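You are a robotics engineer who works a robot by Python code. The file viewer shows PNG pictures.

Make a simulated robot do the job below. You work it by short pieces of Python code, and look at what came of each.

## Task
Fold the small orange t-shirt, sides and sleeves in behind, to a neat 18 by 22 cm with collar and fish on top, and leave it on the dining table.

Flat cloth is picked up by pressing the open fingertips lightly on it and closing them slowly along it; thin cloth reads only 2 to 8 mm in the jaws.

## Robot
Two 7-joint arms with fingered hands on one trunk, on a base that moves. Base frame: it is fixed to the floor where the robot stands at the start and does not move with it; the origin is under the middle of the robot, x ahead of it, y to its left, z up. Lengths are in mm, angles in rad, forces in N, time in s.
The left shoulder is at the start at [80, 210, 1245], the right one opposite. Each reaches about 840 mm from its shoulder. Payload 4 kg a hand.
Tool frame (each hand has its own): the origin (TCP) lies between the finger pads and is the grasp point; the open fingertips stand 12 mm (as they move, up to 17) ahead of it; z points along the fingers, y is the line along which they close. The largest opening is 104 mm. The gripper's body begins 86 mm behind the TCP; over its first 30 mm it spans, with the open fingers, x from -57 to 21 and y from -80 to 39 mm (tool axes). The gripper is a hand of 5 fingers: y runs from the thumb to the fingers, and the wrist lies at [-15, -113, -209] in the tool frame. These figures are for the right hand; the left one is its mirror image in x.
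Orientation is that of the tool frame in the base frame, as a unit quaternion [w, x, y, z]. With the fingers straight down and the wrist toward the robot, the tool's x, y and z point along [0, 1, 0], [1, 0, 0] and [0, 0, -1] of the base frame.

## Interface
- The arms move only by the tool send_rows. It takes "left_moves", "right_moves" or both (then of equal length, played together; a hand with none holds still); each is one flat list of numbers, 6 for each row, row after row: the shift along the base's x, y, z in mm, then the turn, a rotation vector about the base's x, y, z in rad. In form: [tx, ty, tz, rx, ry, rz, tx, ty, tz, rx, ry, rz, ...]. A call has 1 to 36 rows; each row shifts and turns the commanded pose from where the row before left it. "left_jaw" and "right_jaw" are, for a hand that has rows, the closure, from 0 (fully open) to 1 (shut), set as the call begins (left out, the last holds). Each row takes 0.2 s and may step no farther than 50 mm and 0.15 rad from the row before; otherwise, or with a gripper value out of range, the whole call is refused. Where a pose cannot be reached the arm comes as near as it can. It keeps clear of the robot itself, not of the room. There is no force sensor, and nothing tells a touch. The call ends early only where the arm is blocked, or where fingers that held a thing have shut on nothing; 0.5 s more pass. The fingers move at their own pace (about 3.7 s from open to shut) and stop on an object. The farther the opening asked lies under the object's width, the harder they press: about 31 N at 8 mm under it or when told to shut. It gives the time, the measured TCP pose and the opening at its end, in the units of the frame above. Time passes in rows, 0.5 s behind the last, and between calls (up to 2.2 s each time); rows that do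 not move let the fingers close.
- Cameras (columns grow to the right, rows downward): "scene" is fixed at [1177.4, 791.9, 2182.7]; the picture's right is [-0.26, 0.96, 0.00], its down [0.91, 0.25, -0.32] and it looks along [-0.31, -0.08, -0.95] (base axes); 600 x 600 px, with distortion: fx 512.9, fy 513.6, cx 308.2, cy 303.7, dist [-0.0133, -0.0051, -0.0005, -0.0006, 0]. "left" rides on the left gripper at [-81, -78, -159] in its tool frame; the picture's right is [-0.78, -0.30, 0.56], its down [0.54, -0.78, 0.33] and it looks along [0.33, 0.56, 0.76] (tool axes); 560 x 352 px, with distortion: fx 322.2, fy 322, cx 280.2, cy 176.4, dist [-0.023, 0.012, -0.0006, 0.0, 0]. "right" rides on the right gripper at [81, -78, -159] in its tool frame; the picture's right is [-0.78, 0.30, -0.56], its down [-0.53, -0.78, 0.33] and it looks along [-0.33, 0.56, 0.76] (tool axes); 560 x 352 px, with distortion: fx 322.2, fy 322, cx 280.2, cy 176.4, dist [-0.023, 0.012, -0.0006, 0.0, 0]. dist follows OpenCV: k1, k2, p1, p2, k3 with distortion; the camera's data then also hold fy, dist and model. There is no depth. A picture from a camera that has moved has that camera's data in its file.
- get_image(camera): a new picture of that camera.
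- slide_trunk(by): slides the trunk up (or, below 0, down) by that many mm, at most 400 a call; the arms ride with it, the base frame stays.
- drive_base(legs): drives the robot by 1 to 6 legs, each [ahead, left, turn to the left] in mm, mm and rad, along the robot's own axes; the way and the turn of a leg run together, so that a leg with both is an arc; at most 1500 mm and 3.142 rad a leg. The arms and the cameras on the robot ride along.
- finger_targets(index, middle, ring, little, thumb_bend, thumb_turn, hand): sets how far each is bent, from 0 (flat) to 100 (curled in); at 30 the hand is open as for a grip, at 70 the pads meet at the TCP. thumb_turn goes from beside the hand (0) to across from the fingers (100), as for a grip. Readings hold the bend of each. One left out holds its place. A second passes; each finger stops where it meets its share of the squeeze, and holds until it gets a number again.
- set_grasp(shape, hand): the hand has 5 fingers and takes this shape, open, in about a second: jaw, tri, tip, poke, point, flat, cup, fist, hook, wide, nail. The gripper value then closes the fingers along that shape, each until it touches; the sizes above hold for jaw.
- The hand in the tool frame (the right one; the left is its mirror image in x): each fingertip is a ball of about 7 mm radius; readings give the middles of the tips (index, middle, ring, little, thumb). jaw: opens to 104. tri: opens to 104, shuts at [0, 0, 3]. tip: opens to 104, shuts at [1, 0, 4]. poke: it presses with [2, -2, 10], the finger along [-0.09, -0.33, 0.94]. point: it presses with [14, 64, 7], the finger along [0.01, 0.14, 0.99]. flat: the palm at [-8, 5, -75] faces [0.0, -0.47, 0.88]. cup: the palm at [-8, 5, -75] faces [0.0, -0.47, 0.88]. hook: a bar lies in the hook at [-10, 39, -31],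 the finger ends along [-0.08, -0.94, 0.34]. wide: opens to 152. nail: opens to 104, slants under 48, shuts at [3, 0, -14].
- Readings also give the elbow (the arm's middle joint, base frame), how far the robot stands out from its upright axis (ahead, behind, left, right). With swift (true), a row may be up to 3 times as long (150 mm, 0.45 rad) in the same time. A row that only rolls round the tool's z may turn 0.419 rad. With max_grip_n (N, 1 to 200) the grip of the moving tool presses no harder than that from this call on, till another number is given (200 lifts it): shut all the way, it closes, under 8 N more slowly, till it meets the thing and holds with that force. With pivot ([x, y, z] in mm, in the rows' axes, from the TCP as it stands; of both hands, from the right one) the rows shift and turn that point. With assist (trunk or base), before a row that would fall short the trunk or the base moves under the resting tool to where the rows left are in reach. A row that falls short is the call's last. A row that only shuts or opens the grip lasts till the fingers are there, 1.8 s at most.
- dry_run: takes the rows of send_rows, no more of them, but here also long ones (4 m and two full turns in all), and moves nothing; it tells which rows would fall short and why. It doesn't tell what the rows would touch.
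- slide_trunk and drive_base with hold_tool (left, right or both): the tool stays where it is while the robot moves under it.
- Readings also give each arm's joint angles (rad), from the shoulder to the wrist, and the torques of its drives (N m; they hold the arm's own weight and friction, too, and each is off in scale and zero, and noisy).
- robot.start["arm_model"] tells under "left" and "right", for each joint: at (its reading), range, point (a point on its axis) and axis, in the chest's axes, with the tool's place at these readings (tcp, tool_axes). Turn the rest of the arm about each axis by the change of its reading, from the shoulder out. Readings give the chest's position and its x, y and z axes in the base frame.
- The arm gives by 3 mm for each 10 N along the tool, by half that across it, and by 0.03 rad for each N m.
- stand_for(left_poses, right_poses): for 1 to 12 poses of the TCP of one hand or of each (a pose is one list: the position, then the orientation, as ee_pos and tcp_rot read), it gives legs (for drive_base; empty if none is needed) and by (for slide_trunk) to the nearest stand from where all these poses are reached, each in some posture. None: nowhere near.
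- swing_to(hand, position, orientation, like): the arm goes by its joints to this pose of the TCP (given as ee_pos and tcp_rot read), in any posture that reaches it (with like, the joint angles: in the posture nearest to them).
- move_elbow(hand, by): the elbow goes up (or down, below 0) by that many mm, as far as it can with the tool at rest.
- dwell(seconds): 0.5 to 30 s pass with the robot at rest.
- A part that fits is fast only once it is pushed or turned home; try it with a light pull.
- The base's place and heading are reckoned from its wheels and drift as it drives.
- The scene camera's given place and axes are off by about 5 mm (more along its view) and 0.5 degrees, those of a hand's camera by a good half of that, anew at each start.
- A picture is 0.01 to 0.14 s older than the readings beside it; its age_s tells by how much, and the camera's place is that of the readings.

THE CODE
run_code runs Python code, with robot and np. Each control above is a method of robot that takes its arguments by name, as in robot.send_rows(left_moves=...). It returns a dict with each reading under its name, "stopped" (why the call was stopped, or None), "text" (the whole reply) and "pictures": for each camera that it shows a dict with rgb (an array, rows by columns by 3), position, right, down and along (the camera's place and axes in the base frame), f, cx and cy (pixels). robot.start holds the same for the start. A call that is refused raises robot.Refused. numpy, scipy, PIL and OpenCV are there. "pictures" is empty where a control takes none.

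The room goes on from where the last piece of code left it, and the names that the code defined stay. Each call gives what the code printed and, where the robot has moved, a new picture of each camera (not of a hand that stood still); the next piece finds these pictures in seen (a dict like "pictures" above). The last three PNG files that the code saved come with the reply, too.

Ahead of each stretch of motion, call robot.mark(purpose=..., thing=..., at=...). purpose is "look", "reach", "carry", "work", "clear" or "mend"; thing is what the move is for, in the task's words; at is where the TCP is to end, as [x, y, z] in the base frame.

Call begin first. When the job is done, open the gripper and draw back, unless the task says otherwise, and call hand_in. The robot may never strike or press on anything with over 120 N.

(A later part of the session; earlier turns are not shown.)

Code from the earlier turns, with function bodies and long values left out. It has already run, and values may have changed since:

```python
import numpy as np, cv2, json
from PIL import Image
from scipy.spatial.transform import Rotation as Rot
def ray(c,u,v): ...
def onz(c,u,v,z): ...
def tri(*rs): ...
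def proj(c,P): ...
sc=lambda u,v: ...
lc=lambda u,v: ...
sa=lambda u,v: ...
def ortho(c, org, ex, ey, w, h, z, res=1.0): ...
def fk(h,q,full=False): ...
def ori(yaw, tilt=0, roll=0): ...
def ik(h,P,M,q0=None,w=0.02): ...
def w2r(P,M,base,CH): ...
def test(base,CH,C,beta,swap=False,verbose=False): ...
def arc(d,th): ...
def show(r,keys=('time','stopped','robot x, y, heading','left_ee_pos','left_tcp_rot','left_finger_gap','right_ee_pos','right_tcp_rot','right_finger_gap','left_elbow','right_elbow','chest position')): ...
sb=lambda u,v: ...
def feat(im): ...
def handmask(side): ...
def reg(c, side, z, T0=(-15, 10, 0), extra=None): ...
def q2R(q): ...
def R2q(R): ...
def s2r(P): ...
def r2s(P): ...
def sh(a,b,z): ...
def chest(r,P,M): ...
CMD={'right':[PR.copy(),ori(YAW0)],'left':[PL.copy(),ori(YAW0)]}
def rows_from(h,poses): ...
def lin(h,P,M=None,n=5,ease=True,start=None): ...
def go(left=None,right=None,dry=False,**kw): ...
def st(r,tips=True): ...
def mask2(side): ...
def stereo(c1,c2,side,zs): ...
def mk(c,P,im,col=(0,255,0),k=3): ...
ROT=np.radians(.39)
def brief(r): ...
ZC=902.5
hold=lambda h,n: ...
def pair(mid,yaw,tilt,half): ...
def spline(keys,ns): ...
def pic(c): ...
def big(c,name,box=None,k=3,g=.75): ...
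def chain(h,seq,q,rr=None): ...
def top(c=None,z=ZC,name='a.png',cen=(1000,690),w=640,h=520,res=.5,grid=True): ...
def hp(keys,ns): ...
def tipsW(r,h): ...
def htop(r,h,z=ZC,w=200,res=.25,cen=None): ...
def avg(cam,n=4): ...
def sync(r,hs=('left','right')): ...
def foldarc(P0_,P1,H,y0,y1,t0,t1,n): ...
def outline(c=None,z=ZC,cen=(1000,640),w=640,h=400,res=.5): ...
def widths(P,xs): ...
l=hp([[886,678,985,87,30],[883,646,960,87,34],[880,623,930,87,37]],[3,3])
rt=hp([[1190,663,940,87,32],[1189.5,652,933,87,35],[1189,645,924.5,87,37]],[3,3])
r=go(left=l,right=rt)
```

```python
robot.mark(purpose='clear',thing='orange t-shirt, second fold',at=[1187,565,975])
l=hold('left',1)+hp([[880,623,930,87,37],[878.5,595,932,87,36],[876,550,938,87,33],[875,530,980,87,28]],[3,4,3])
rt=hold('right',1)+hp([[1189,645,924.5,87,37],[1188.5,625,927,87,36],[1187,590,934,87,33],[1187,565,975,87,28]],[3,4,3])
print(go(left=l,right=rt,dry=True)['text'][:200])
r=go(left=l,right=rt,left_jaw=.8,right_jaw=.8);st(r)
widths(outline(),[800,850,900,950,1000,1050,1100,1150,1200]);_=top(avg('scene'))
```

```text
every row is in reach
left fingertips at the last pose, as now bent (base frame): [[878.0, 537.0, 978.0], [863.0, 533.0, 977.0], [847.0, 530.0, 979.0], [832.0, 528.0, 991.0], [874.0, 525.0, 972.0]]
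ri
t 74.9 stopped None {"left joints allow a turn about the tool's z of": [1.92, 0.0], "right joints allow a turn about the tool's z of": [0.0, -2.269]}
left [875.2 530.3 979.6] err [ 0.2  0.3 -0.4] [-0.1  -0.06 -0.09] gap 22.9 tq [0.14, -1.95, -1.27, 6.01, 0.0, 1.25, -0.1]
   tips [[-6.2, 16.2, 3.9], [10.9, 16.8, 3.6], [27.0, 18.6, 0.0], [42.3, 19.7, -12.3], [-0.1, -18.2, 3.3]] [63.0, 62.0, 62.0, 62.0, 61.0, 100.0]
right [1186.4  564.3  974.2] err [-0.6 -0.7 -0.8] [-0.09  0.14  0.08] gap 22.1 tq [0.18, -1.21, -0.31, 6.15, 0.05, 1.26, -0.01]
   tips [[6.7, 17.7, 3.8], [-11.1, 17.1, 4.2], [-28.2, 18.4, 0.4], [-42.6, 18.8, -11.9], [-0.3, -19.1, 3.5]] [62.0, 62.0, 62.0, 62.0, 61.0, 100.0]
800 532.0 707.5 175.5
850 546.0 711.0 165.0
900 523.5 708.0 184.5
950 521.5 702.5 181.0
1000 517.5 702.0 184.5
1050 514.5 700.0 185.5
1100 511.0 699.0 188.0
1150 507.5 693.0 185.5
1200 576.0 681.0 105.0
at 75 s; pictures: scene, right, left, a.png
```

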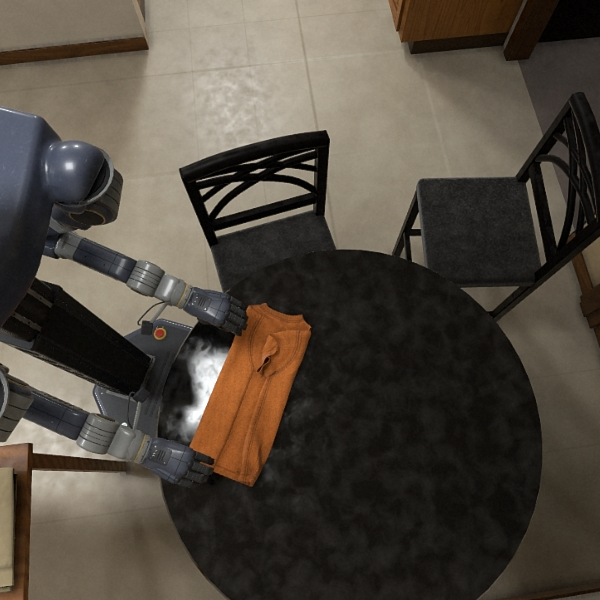

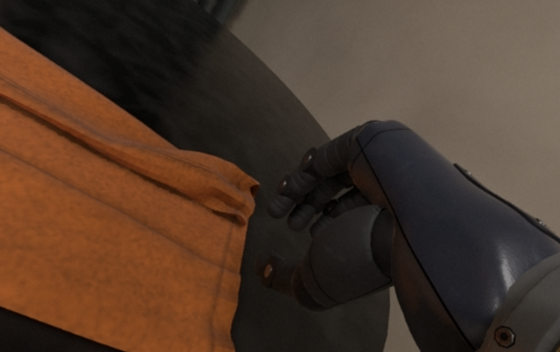

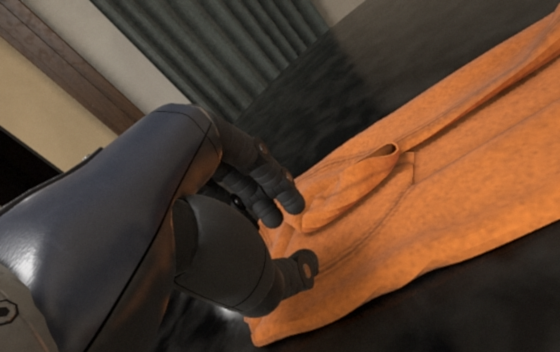

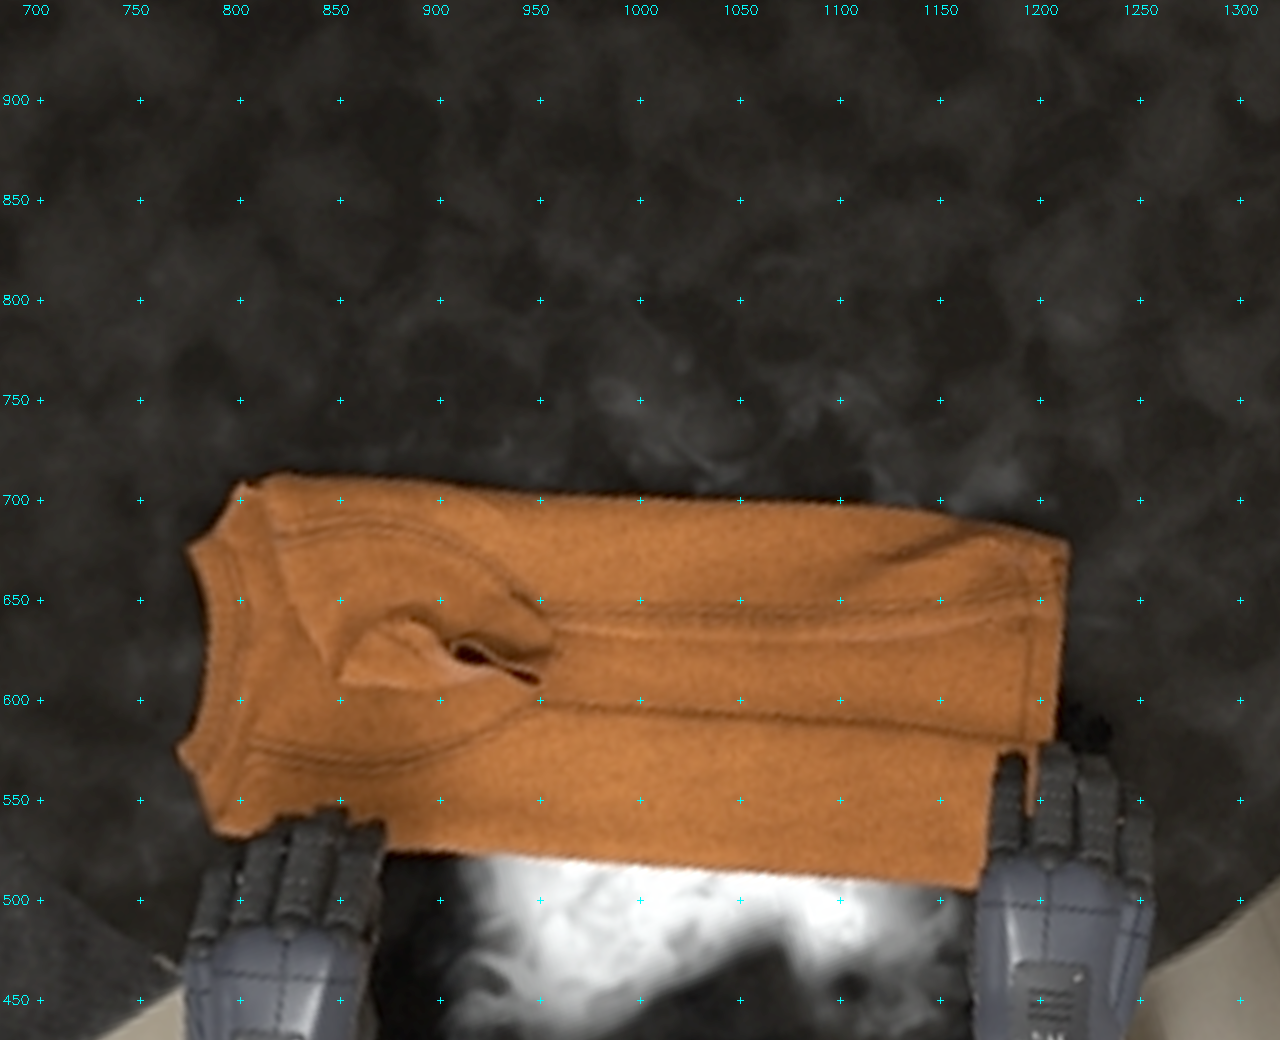

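```python
L6=avg('left');R6=avg('right');S6=avg('scene',8)
big(L6,'a.png',(230,90,470,352),5,.9);big(R6,'b.png',(0,40,300,352),4,.7);big(S6,'c.png',(180,290,330,500),7,.9)
```

```text
at 75 s; pictures: a.png, b.png, c.png
```

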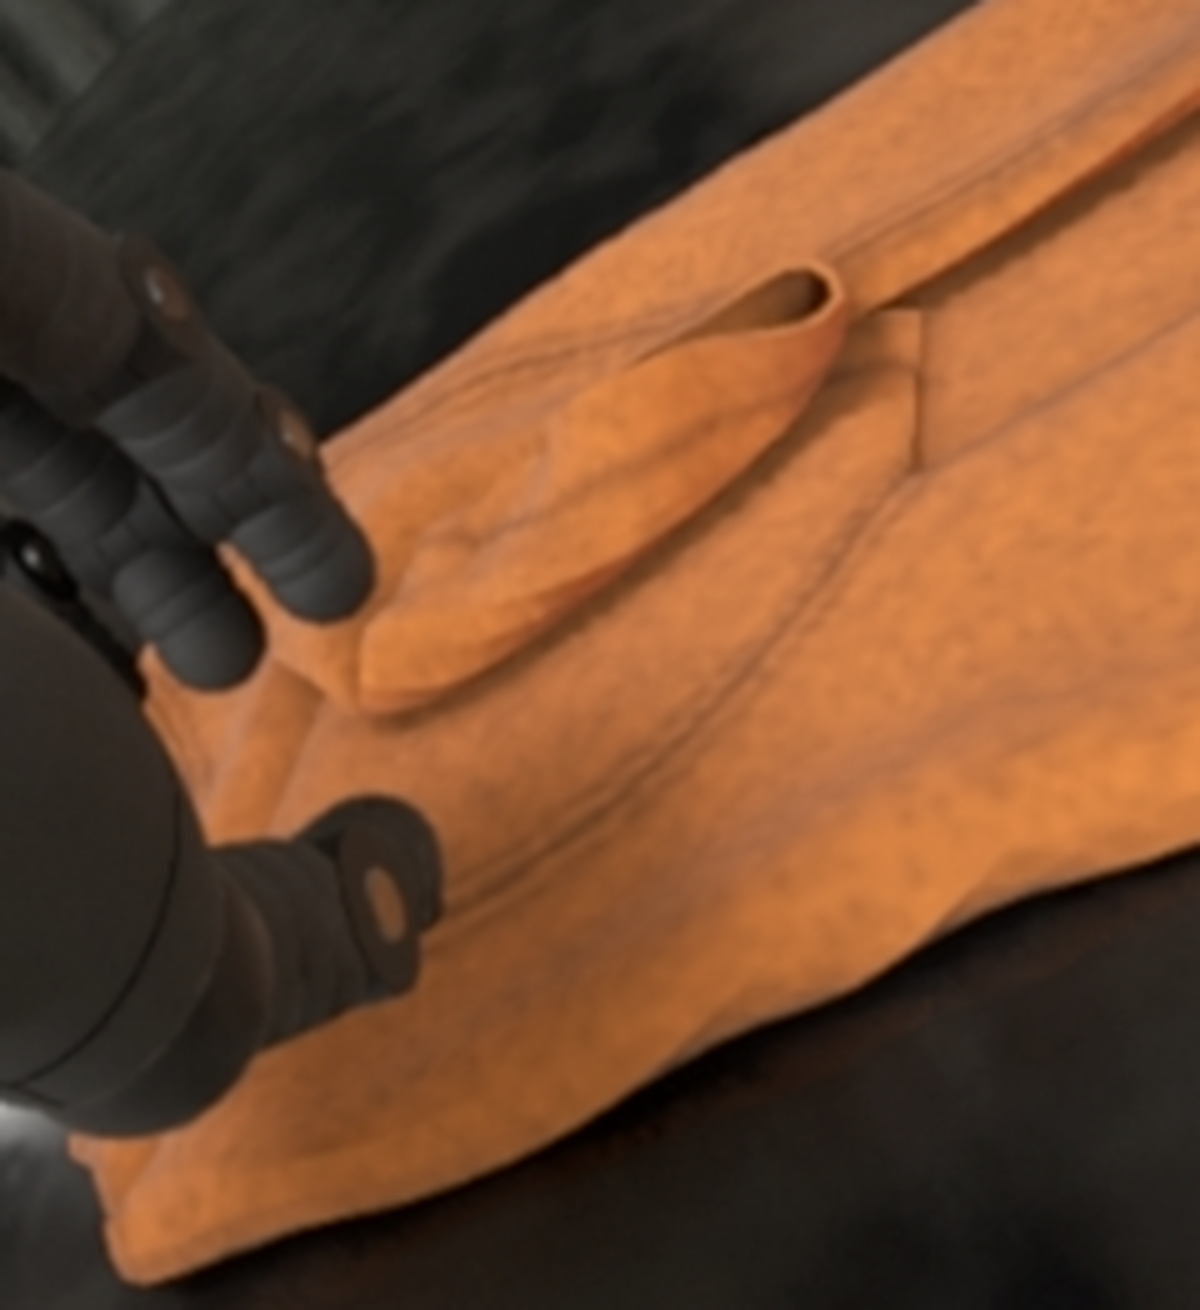

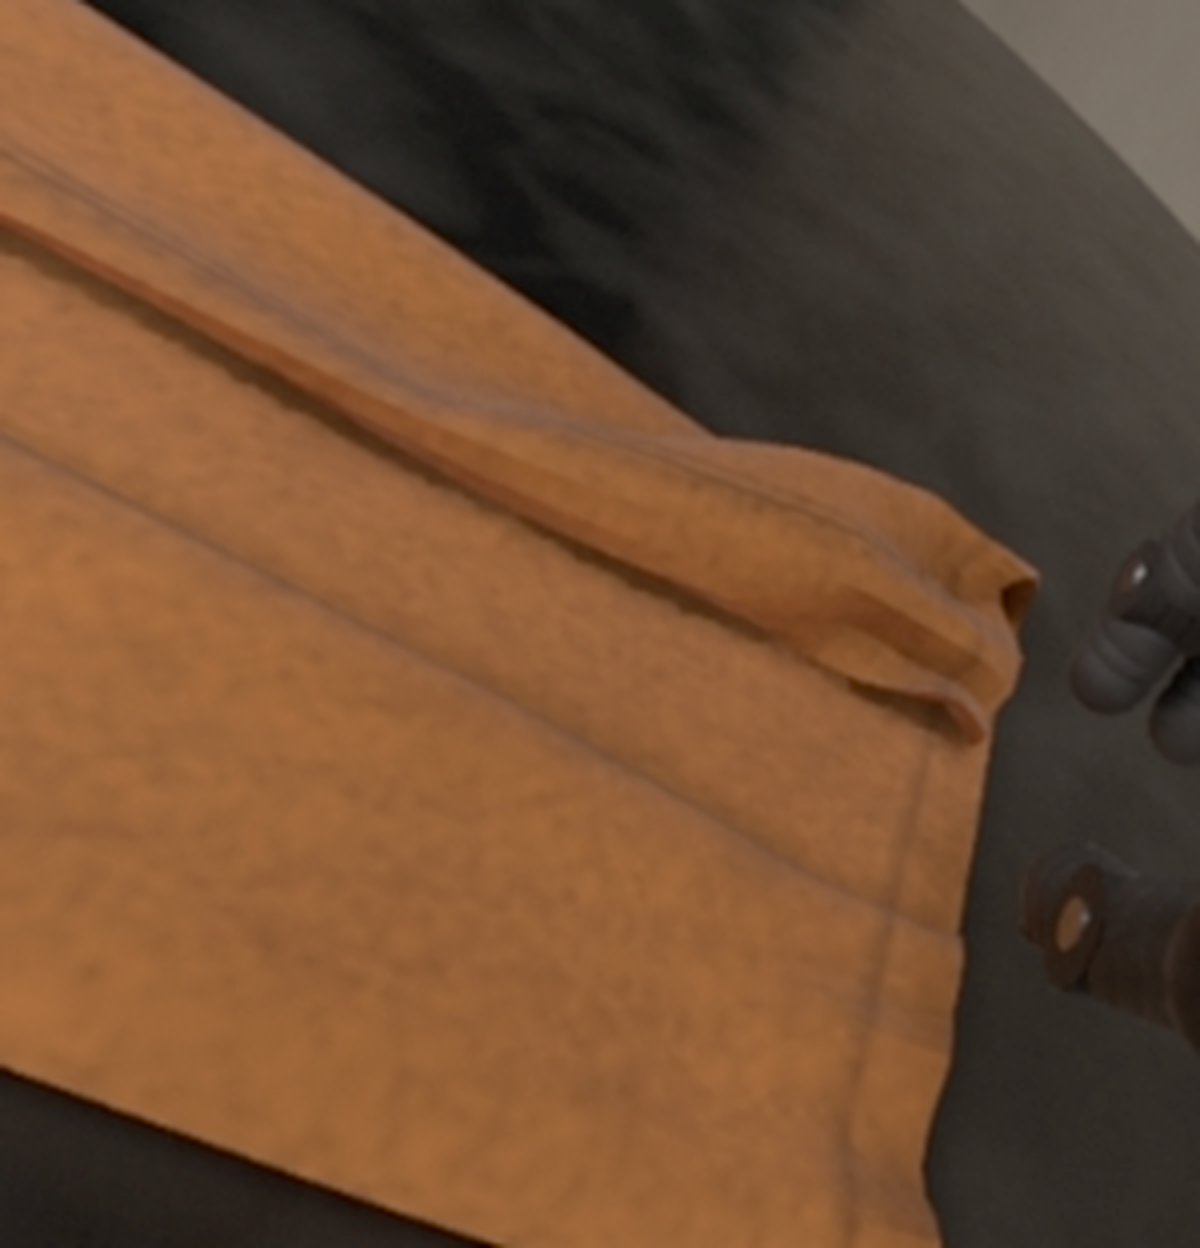

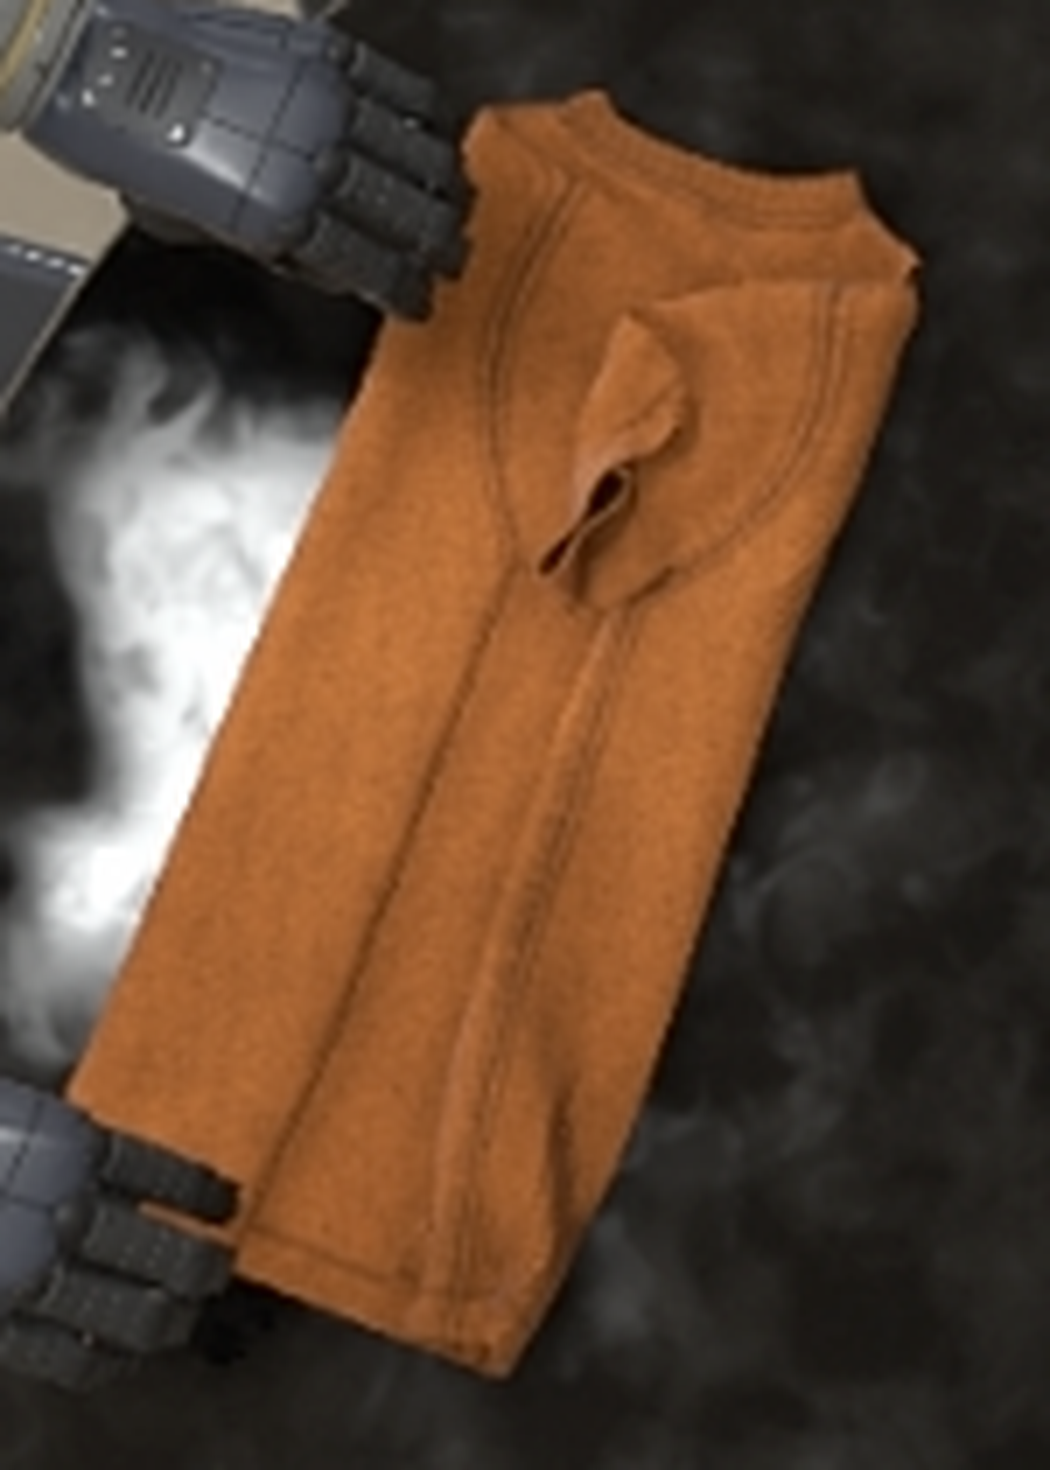

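```python
def sray(c,u,v):
    o,d=ray(c,u,v);Rz=Rot.from_euler('z',ROT).as_matrix();return s2r(o)-[0,0,2.5],Rz@d
cs=lambda u,v:((u+.5)/7-.5+180,(v+.5)/7-.5+290)
cl=lambda u,v:((u+.5)/5-.5+230,(v+.5)/5-.5+90)
cr=lambda u,v:((u+.5)/4-.5,(v+.5)/4-.5+40)
for n,a,b in[('cuff end',(542,575),(838,280)),('cuff left',(628,313),(368,700)),('pit1',(515,555),(916,470)),('near sh corner',(478,112),(120,1268)),('far collar tip',(858,175),(150,648))]:
    print(n,tri(sray(S6,*cs(*a)),ray(L6,*cl(*b))))
for n,a,b in[('hem far corner',(500,1380),(1038,578)),('flap1 corner',(235,1268),(962,935)),('bulge',(560,1110),(720,437))]:
    print(n,tri(sray(S6,*cs(*a)),ray(R6,*cr(*b))))
_=top(S6,ZC+3,'a.png',(860,620),220,240,.2)
```

```text
cuff end (array([958.26, 614.04, 935.11]), [2.6, 2.6])
cuff left (array([852.28, 612.92, 916.69]), [0.2, 0.2])
pit1 (array([950.11, 598.28, 907.41]), [3.3, 3.3])
near sh corner (array([789.78, 534.31, 909.22]), [1.4, 1.4])
far collar tip (array([786.21, 681.61, 913.65]), [8.2, 8.2])
hem far corner (array([1209.53,  681.95,  930.12]), [4.5, 4.5])
flap1 corner (array([1203.17,  582.94,  913.27]), [1.7, 1.7])
bulge (array([1124.98,  673.33,  923.64]), [1.5, 1.5])
at 75 s; pictures: a.png
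```

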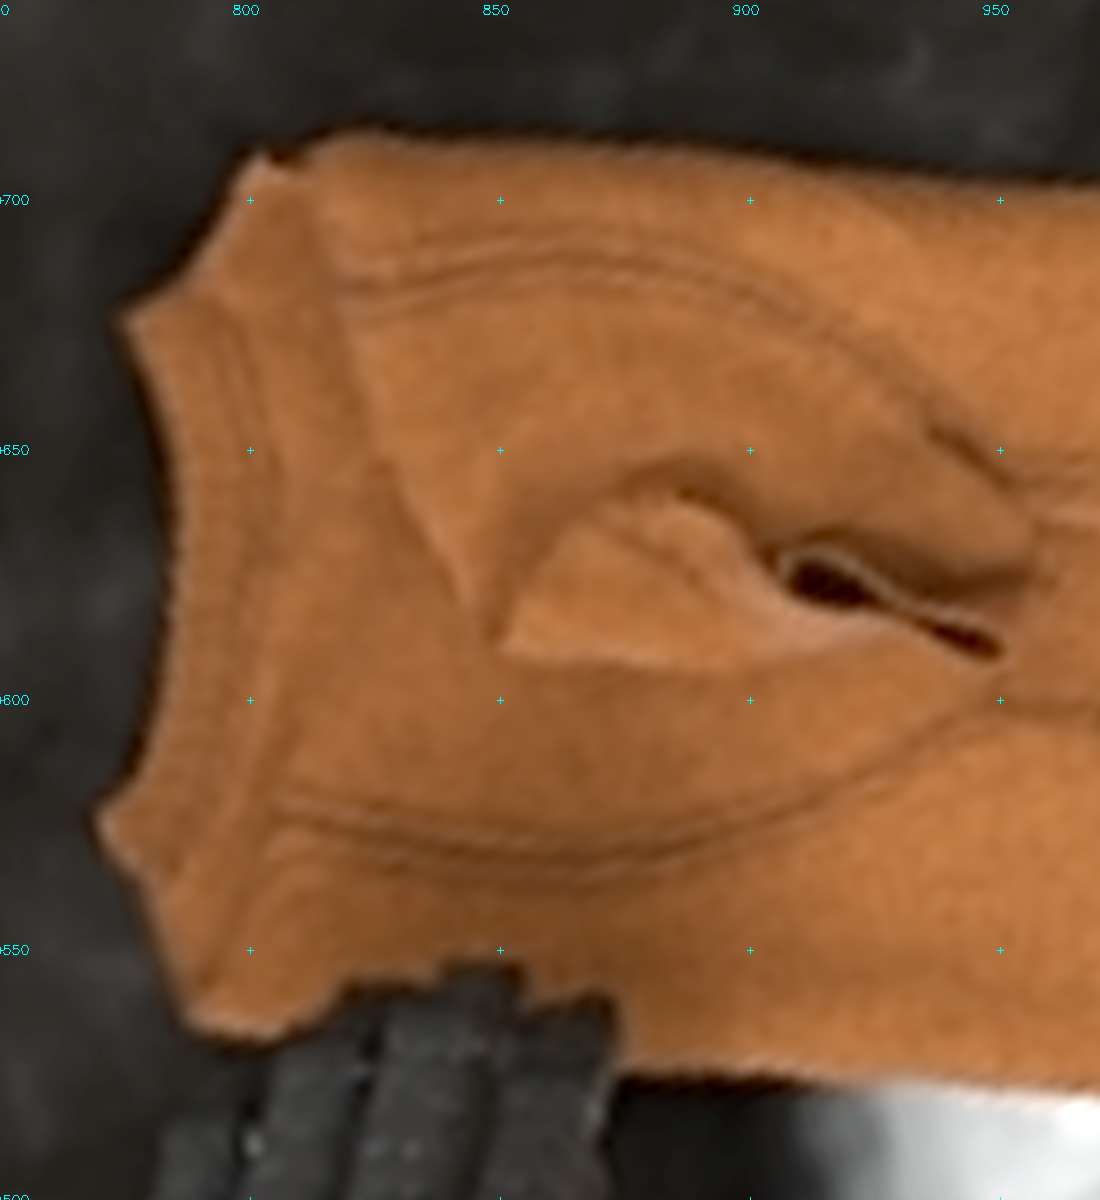

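```python
def fk_(X,Yf,zlow,yaw=87,t=-12): return [X,Yf-40.2,zlow+19.6,yaw,t]
l=hp([[875,530,980,87,28],[900,595,985,87,5],fk_(916,664,938),fk_(916,658,915),fk_(914,625,913),fk_(912,585,913)],[4,4,3,3,4])
rt=hp([[1187,565,975,87,28],[1180,612,983,87,5],fk_(1172,674,940),fk_(1172,668,919),fk_(1171,650,910),fk_(1170,618,909.5)],[4,4,3,3,4])
print(go(left=l,right=rt,dry=True)['text'])
robot.mark(purpose='work',thing='orange t-shirt, smooth the cuff and the hem corner',at=l[-1][0].tolist())
r=go(left=l,right=rt,left_jaw=.33,right_jaw=.33);st(r)
widths(outline(),[800,850,900,950,1000,1050,1100,1150,1200]);_=top(avg('scene'))
```

```text
every row is in reach
left fingertips at the last pose, as now bent (base frame): [[919.0, 560.0, 925.0], [902.0, 561.0, 925.0], [886.0, 564.0, 928.0], [871.0, 569.0, 940.0], [911.0, 525.0, 933.0]]
right fingertips at the last pose, as now bent (base frame): [[1164.0, 595.0, 920.0], [1181.0, 593.0, 921.0], [1198.0, 594.0, 924.0], [1213.0, 597.0, 936.0], [1169.0, 559.0, 929.0]]
t 79.7 stopped None {"left joints allow a turn about the tool's z of": [4.014, -0.698], "right joints allow a turn about the tool's z of": [1.047, -3.84]}
left [912.1 543.9 931.9] err [ 0.1 -0.9 -0.7] [ 0.05 -0.08  0.01] gap 67.0 tq [-0.26, 4.18, 0.01, 4.95, -0.11, 0.72, 0.04]
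   tips [[-5.3, 42.2, 3.8], [10.5, 41.6, 3.9], [27.8, 42.4, 0.6], [42.4, 39.6, -12.2], [0.8, -42.2, 2.7]] [44.0, 43.0, 43.0, 45.0, 45.0, 99.0]
right [1169.4  577.6  928.4] err [-0.6 -0.2 -0.7] [-0.07 -0.22 -0.2 ] gap 68.2 tq [0.17, 4.61, 0.04, 4.85, -0.08, 0.59, -0.01]
   tips [[6.4, 41.5, 4.0], [-11.1, 41.7, 3.9], [-27.9, 41.3, 0.8], [-42.5, 44.3, -13.1], [0.0, -43.2, 3.4]] [43.0, 43.0, 43.0, 43.0, 44.0, 99.0]
800 531.0 701.5 170.5
850 578.0 701.5 123.5
900 612.0 697.0 85.0
950 518.5 691.0 172.5
1000 516.0 690.0 174.0
1050 513.0 686.5 173.5
1100 509.5 682.0 172.5
1150 506.0 674.5 168.5
1200 639.0 667.0 28.0
at 80 s; pictures: scene, right, left, a.png
```

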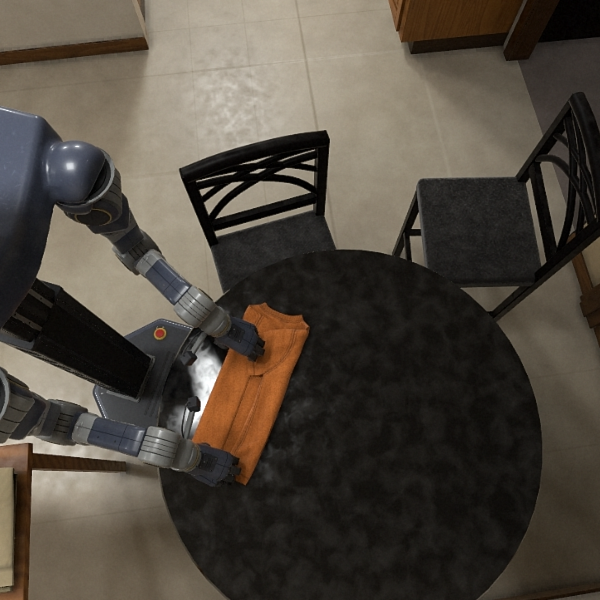

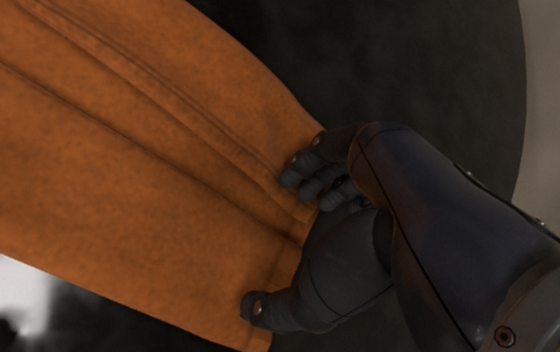

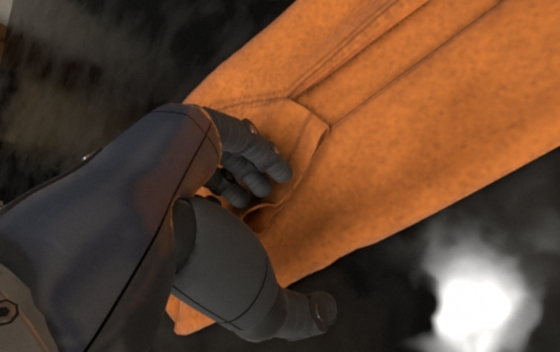

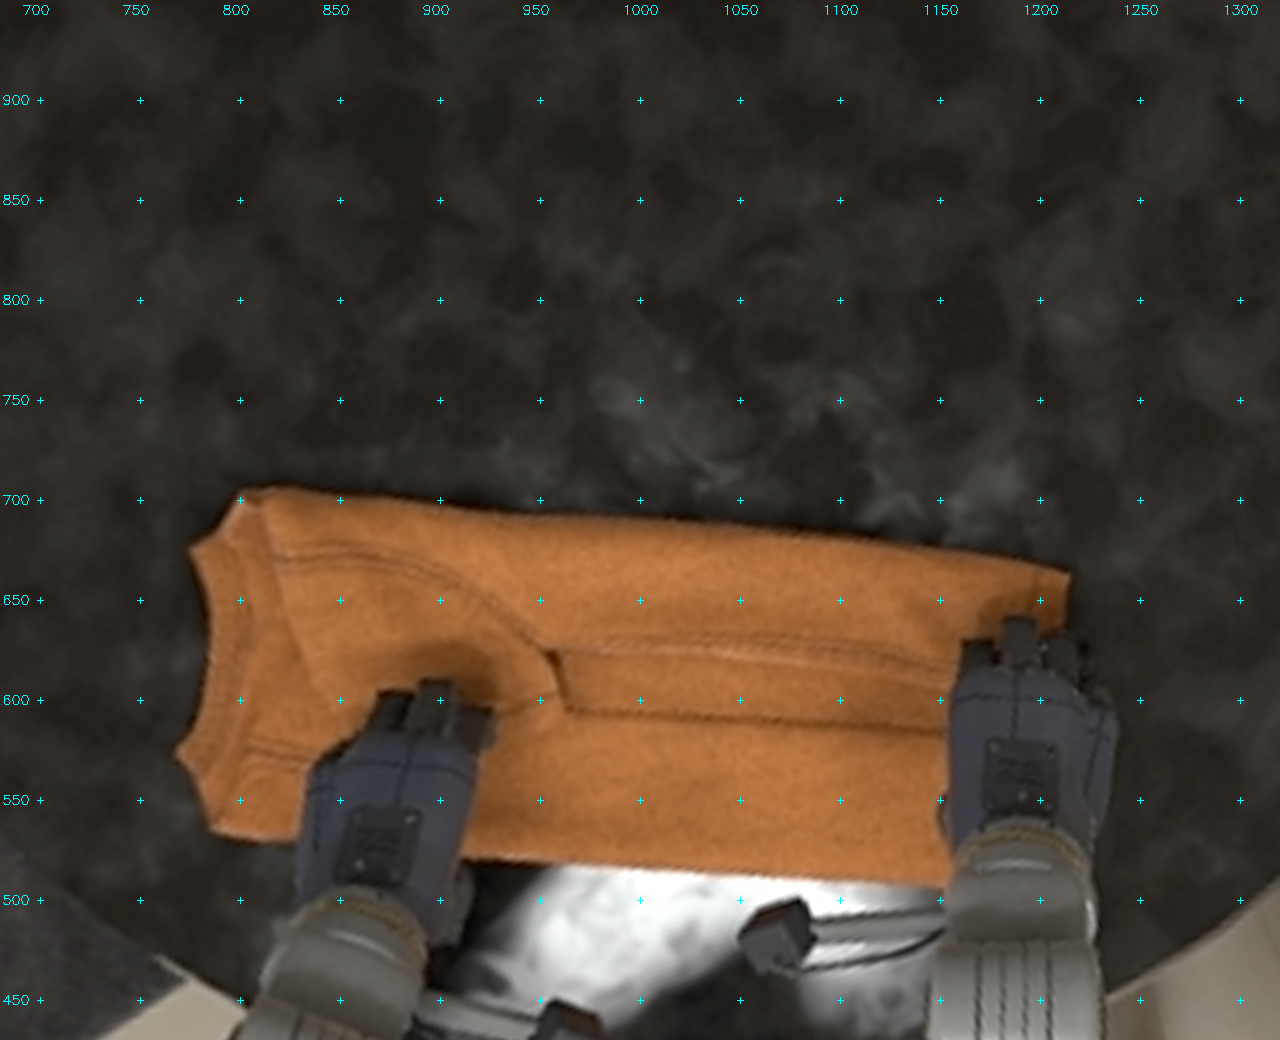

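```python
big(avg('left'),'a.png',(150,40,420,352),4,.8);big(avg('right'),'b.png',(120,40,400,352),4,.65)
```

```text
at 80 s; pictures: a.png, b.png
```

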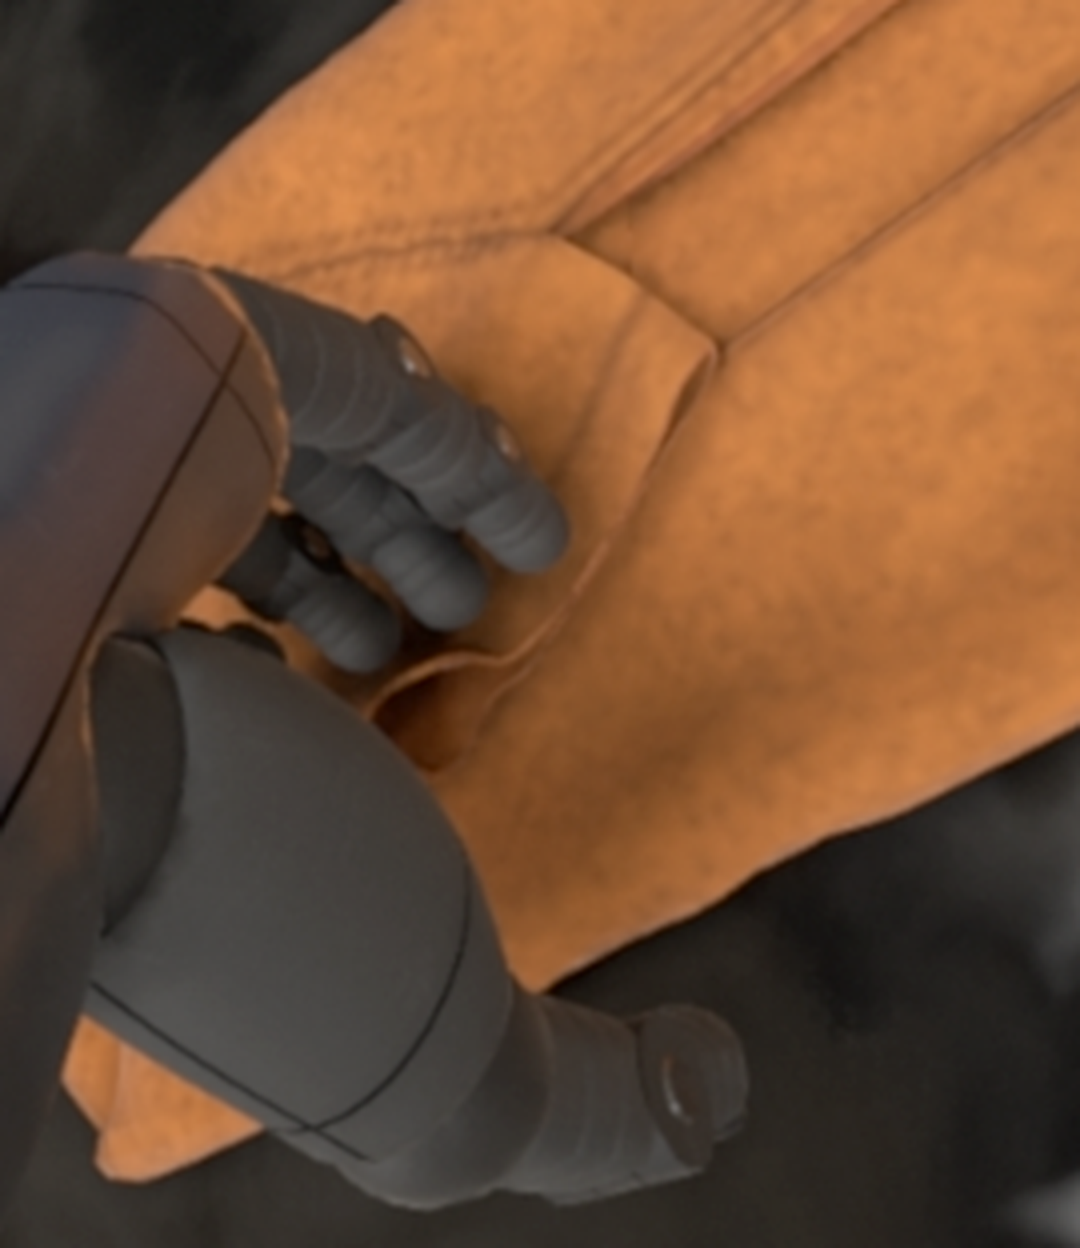

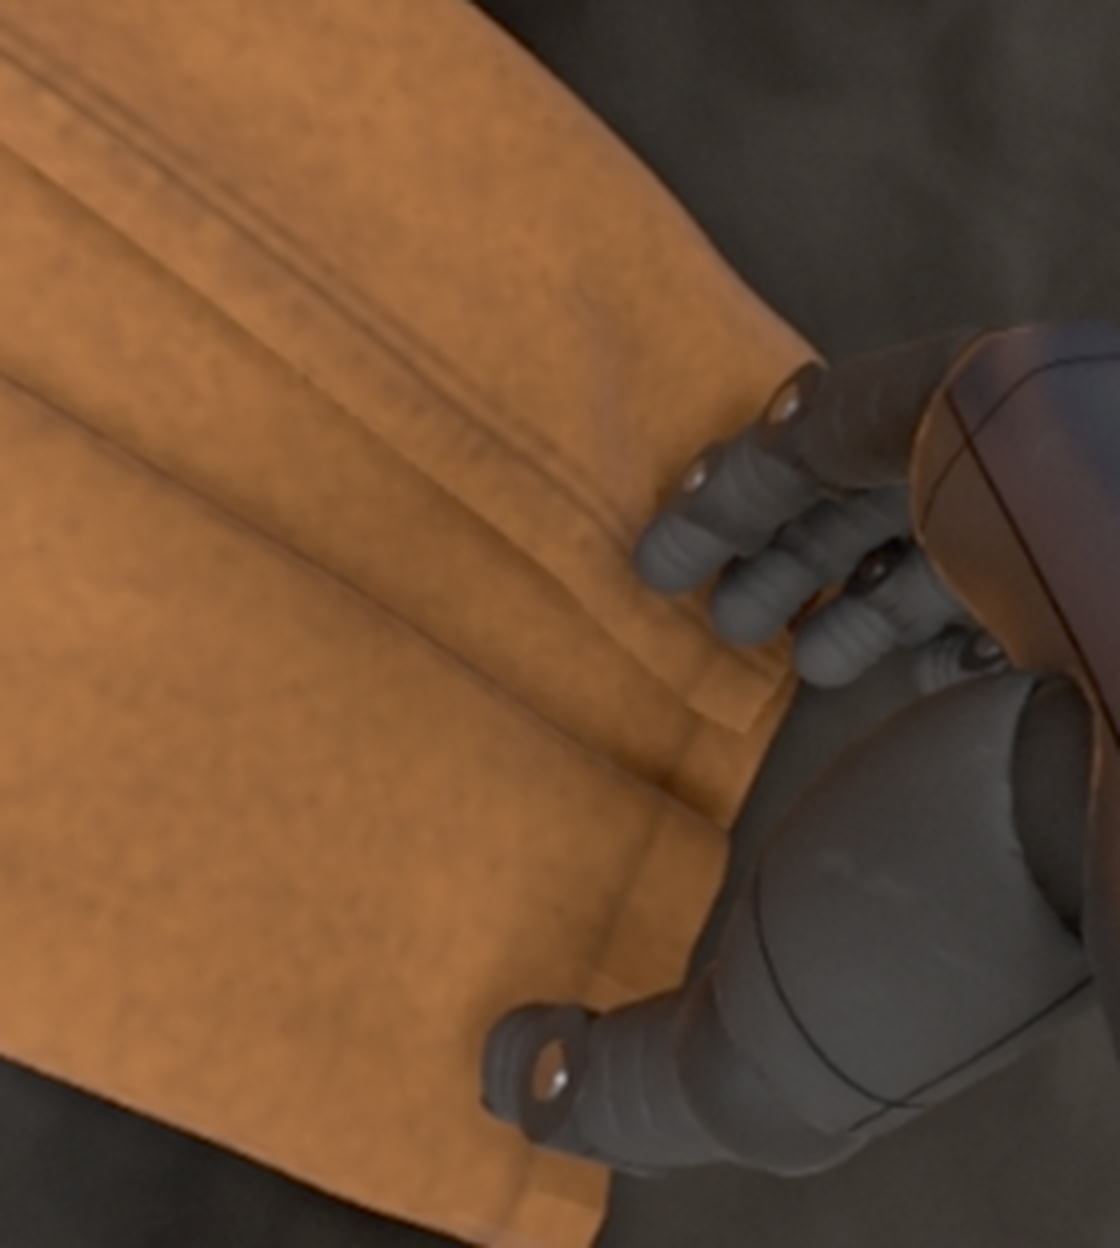

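```python
robot.mark(purpose='mend',thing='orange t-shirt, ease the second fold back to 18 cm',at=(CMD['right'][0]+[1,22,0]).tolist())
r=go(left=lin('left',CMD['left'][0]+[.5,13,-.5],n=4),right=lin('right',CMD['right'][0]+[1,23,-.5],n=4));st(r,False)
widths(outline(),[800,850,900,950,1000,1050,1100,1150,1200]);_=top(avg('scene'))
```

```text
t 81.0 stopped None {"left joints allow a turn about the tool's z of": [3.84, -0.698], "right joints allow a turn about the tool's z of": [1.047, -3.665]}
left [912.8 557.7 931.8] err [ 0.3 -0.1 -0.3] [ 0.05 -0.08  0.01] gap 67.0 tq [-0.08, 4.02, 0.36, 5.23, -0.23, 0.69, -0.03]
right [1170.4  600.3  927.1] err [-0.6 -0.5 -1.5] [-0.07 -0.32 -0.08] gap 68.2 tq [0.61, 4.84, 0.49, 4.88, -0.04, 0.72, -0.04]
800 530.5 702.0 171.5
850 591.5 702.5 111.0
900 626.5 699.0 72.5
950 519.5 693.0 173.5
1000 516.0 692.0 176.0
1050 513.0 690.5 177.5
1100 519.5 690.0 170.5
1150 524.5 686.5 162.0
1200 664.0 678.0 14.0
at 81 s; pictures: scene, right, left, a.png
```

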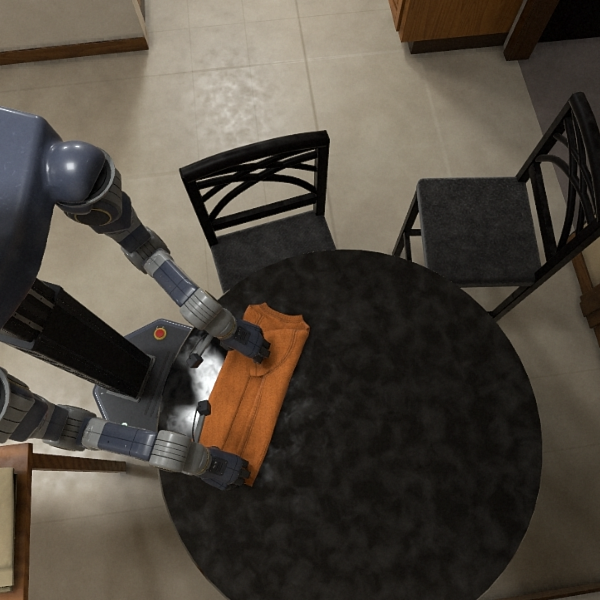

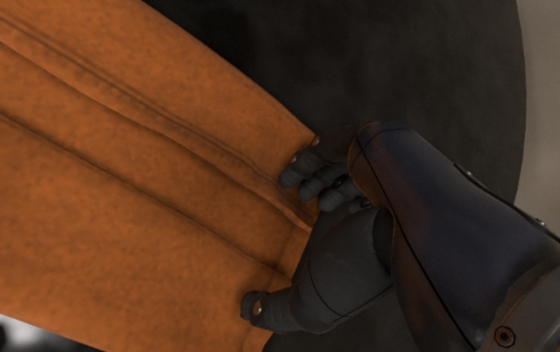

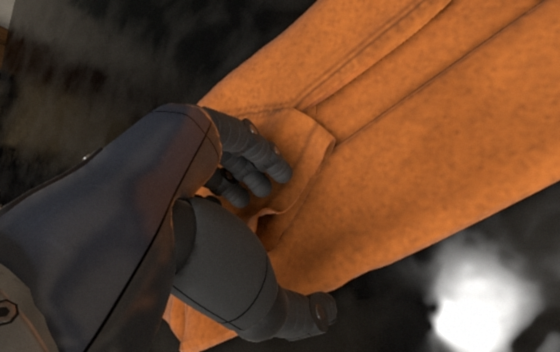

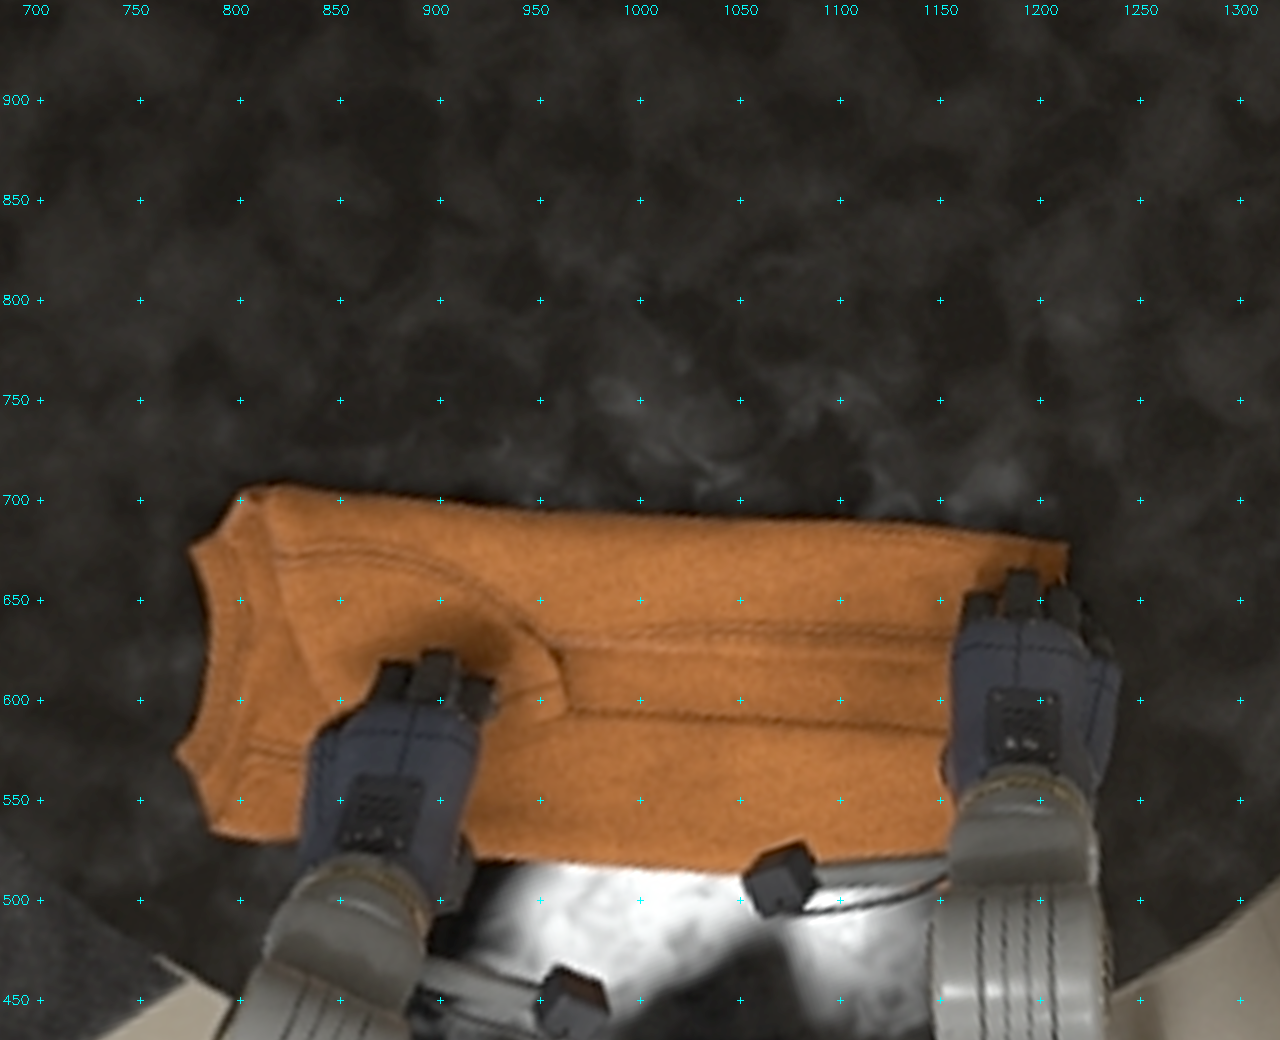

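```python
def hand_spheres(h,P,M):
    S=[]
    for x in (12,-6,-26,-46):
        S+= [(x,38,-30,11),(x,36,-60,12),(x,22,-92,16),(x*.8-3,-5,-112,17),(x*.7-5,-30,-130,19)]
    S+=[(6,22,0,9),(-11,22,0,9),(-28,22,-2,9),(-43,24,-14,9),(0,-24,0,9),(2,-38,-35,13),(3,-48,-70,20),(0,-58,-100,22),(-15,-68,-150,32),(-15,-90,-180,36),(-15,-113,-209,45),(81,-78,-159,22),(50,-85,-172,8)]
    S=np.array(S,float)
    if h=='left':S[:,0]*=-1
    return P+S[:,:3]@M.T,S[:,3]
def clear(l,rt):
    out=[]
    for (p,m),(q,n) in zip(l,rt):
        A,ra=hand_spheres('left',p,m);B,rb=hand_spheres('right',q,n)
        out.append(int((np.linalg.norm(A[:,None]-B[None],axis=2)-ra[:,None]-rb[None]).min()))
    return out
cl_,cr_=CMD['left'][0],CMD['right'][0]
l=hp([[*cl_,87,-12],[910,556,955,85,-10],[860,548,985,55,-3],[806,552,970,28,3.5],[801,552.5,945,25,4.3]],[2,5,5,3])
rt=hp([[*cr_,87,-12],[1166,602,955,89,-10],[1010,655,1005,122,-4],[835,683,975,153,-1.5],[810,684,945,157,-1.2]],[2,5,5,3])
print(clear(l,rt));print(go(left=l,right=rt,dry=True)['text'])
pl=np.array([816,560,914.]);pr=np.array([826,677,914.])
aL=foldarc(pl,[1160,534,940.],115,25,-10,4.3,-28,18);aR=foldarc(pr,[1163,655,940.],115,157,180,-1.2,30,18)
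print(clear([(pl,ori(25,4.3))]+aL,[(pr,ori(157,-1.2))]+aR))
print(go(left=l+[(pl,ori(25,4.3))]+aL,right=rt+[(pr,ori(157,-1.2))]+aR,dry=True)['text'])
```

```text
[66, 67, 69, 72, 80, 91, 92, 82, 71, 61, 54, 48, 43, 39, 37]
every row is in reach
left fingertips at the last pose, as now bent (base frame): [[842.0, 565.0, 944.0], [835.0, 580.0, 944.0], [828.0, 595.0, 947.0], [819.0, 607.0, 959.0], [762.0, 535.0, 938.0]]
right fingertips at the last pose, as now bent (base frame): [[769.0, 695.0, 939.0], [775.0, 710.0, 939.0], [782.0, 726.0, 942.0], [785.0, 741.0, 956.0], [849.0, 667.0, 942.0]]
[27, 27, 26, 25, 24, 23, 23, 23, 23, 25, 27, 30, 34, 38, 42, 45, 46, 47, 47]
every row is in reach
left fingertips at the last pose, as now bent (base frame): [[1194.0, 521.0, 916.0], [1197.0, 538.0, 916.0], [1202.0, 555.0, 919.0], [1208.0, 568.0, 931.0], [1122.0, 541.0, 957.0]]
right fingertips at the last pose, as now bent (base frame): [[1124.0, 649.0, 956.0], [1124.0, 666.0, 956.0], [1126.0, 683.0, 959.0], [1131.0, 698.0, 972.0], [1198.0, 655.0, 915.0]]
at 81 s; pictures: scene
```

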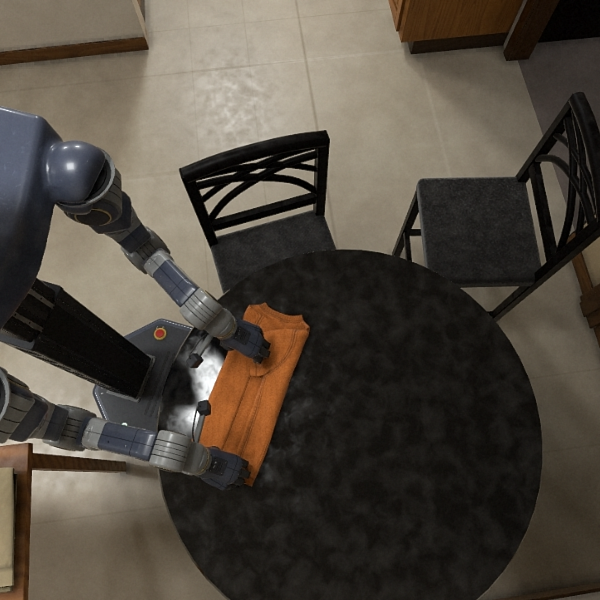

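```python
robot.mark(purpose='reach',thing='orange t-shirt, shoulder corners',at=[810,684,912])
r=go(left=l,right=rt,left_jaw=.675,right_jaw=.675);st(r)
Image.fromarray(np.hstack([htop(r,'left',ZC+4,160,.2),htop(r,'right',ZC+3,160,.2)])).save('a.png')
widths(outline(),[900,950,1000,1050,1100,1150,1190,1200]);_=top(avg('scene'),name='b.png')
```

```text
t 85.1 stopped None {"left joints allow a turn about the tool's z of": [2.094, -1.396], "right joints allow a turn about the tool's z of": [1.92, -0.873]}
left [801.8 552.5 944.3] err [ 0.8  0.  -0.7] [-0.02 -0.1   0.  ] gap 34.2 tq [0.06, 4.45, 0.45, 5.18, 0.83, 0.36, -0.07]
   tips [[-6.2, 24.2, 3.2], [10.5, 24.2, 4.1], [26.3, 25.6, 0.8], [42.6, 26.1, -11.6], [0.0, -25.5, 3.0]] [57.0, 57.0, 57.0, 57.0, 56.0, 100.0]
right [809.9 684.4 943.8] err [-0.1  0.4 -1.2] [-0.2  -0.16  0.16] gap 34.9 tq [0.18, 13.05, 2.28, 5.38, 0.27, 0.72, 0.01]
   tips [[5.9, 24.4, 4.3], [-10.9, 24.5, 3.5], [-27.5, 25.5, 0.6], [-41.9, 27.0, -11.3], [0.0, -24.5, 3.2]] [57.0, 57.0, 57.0, 57.0, 56.0, 100.0]
900 649.0 698.0 49.0
950 590.5 692.5 102.0
1000 543.0 691.0 148.0
1050 513.0 689.5 176.5
1100 508.5 689.5 181.0
1150 504.5 685.5 181.0
1190 502.0 680.5 178.5
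1200 505.0 679.0 174.0
at 85 s; pictures: scene, right, left, a.png, b.png
```

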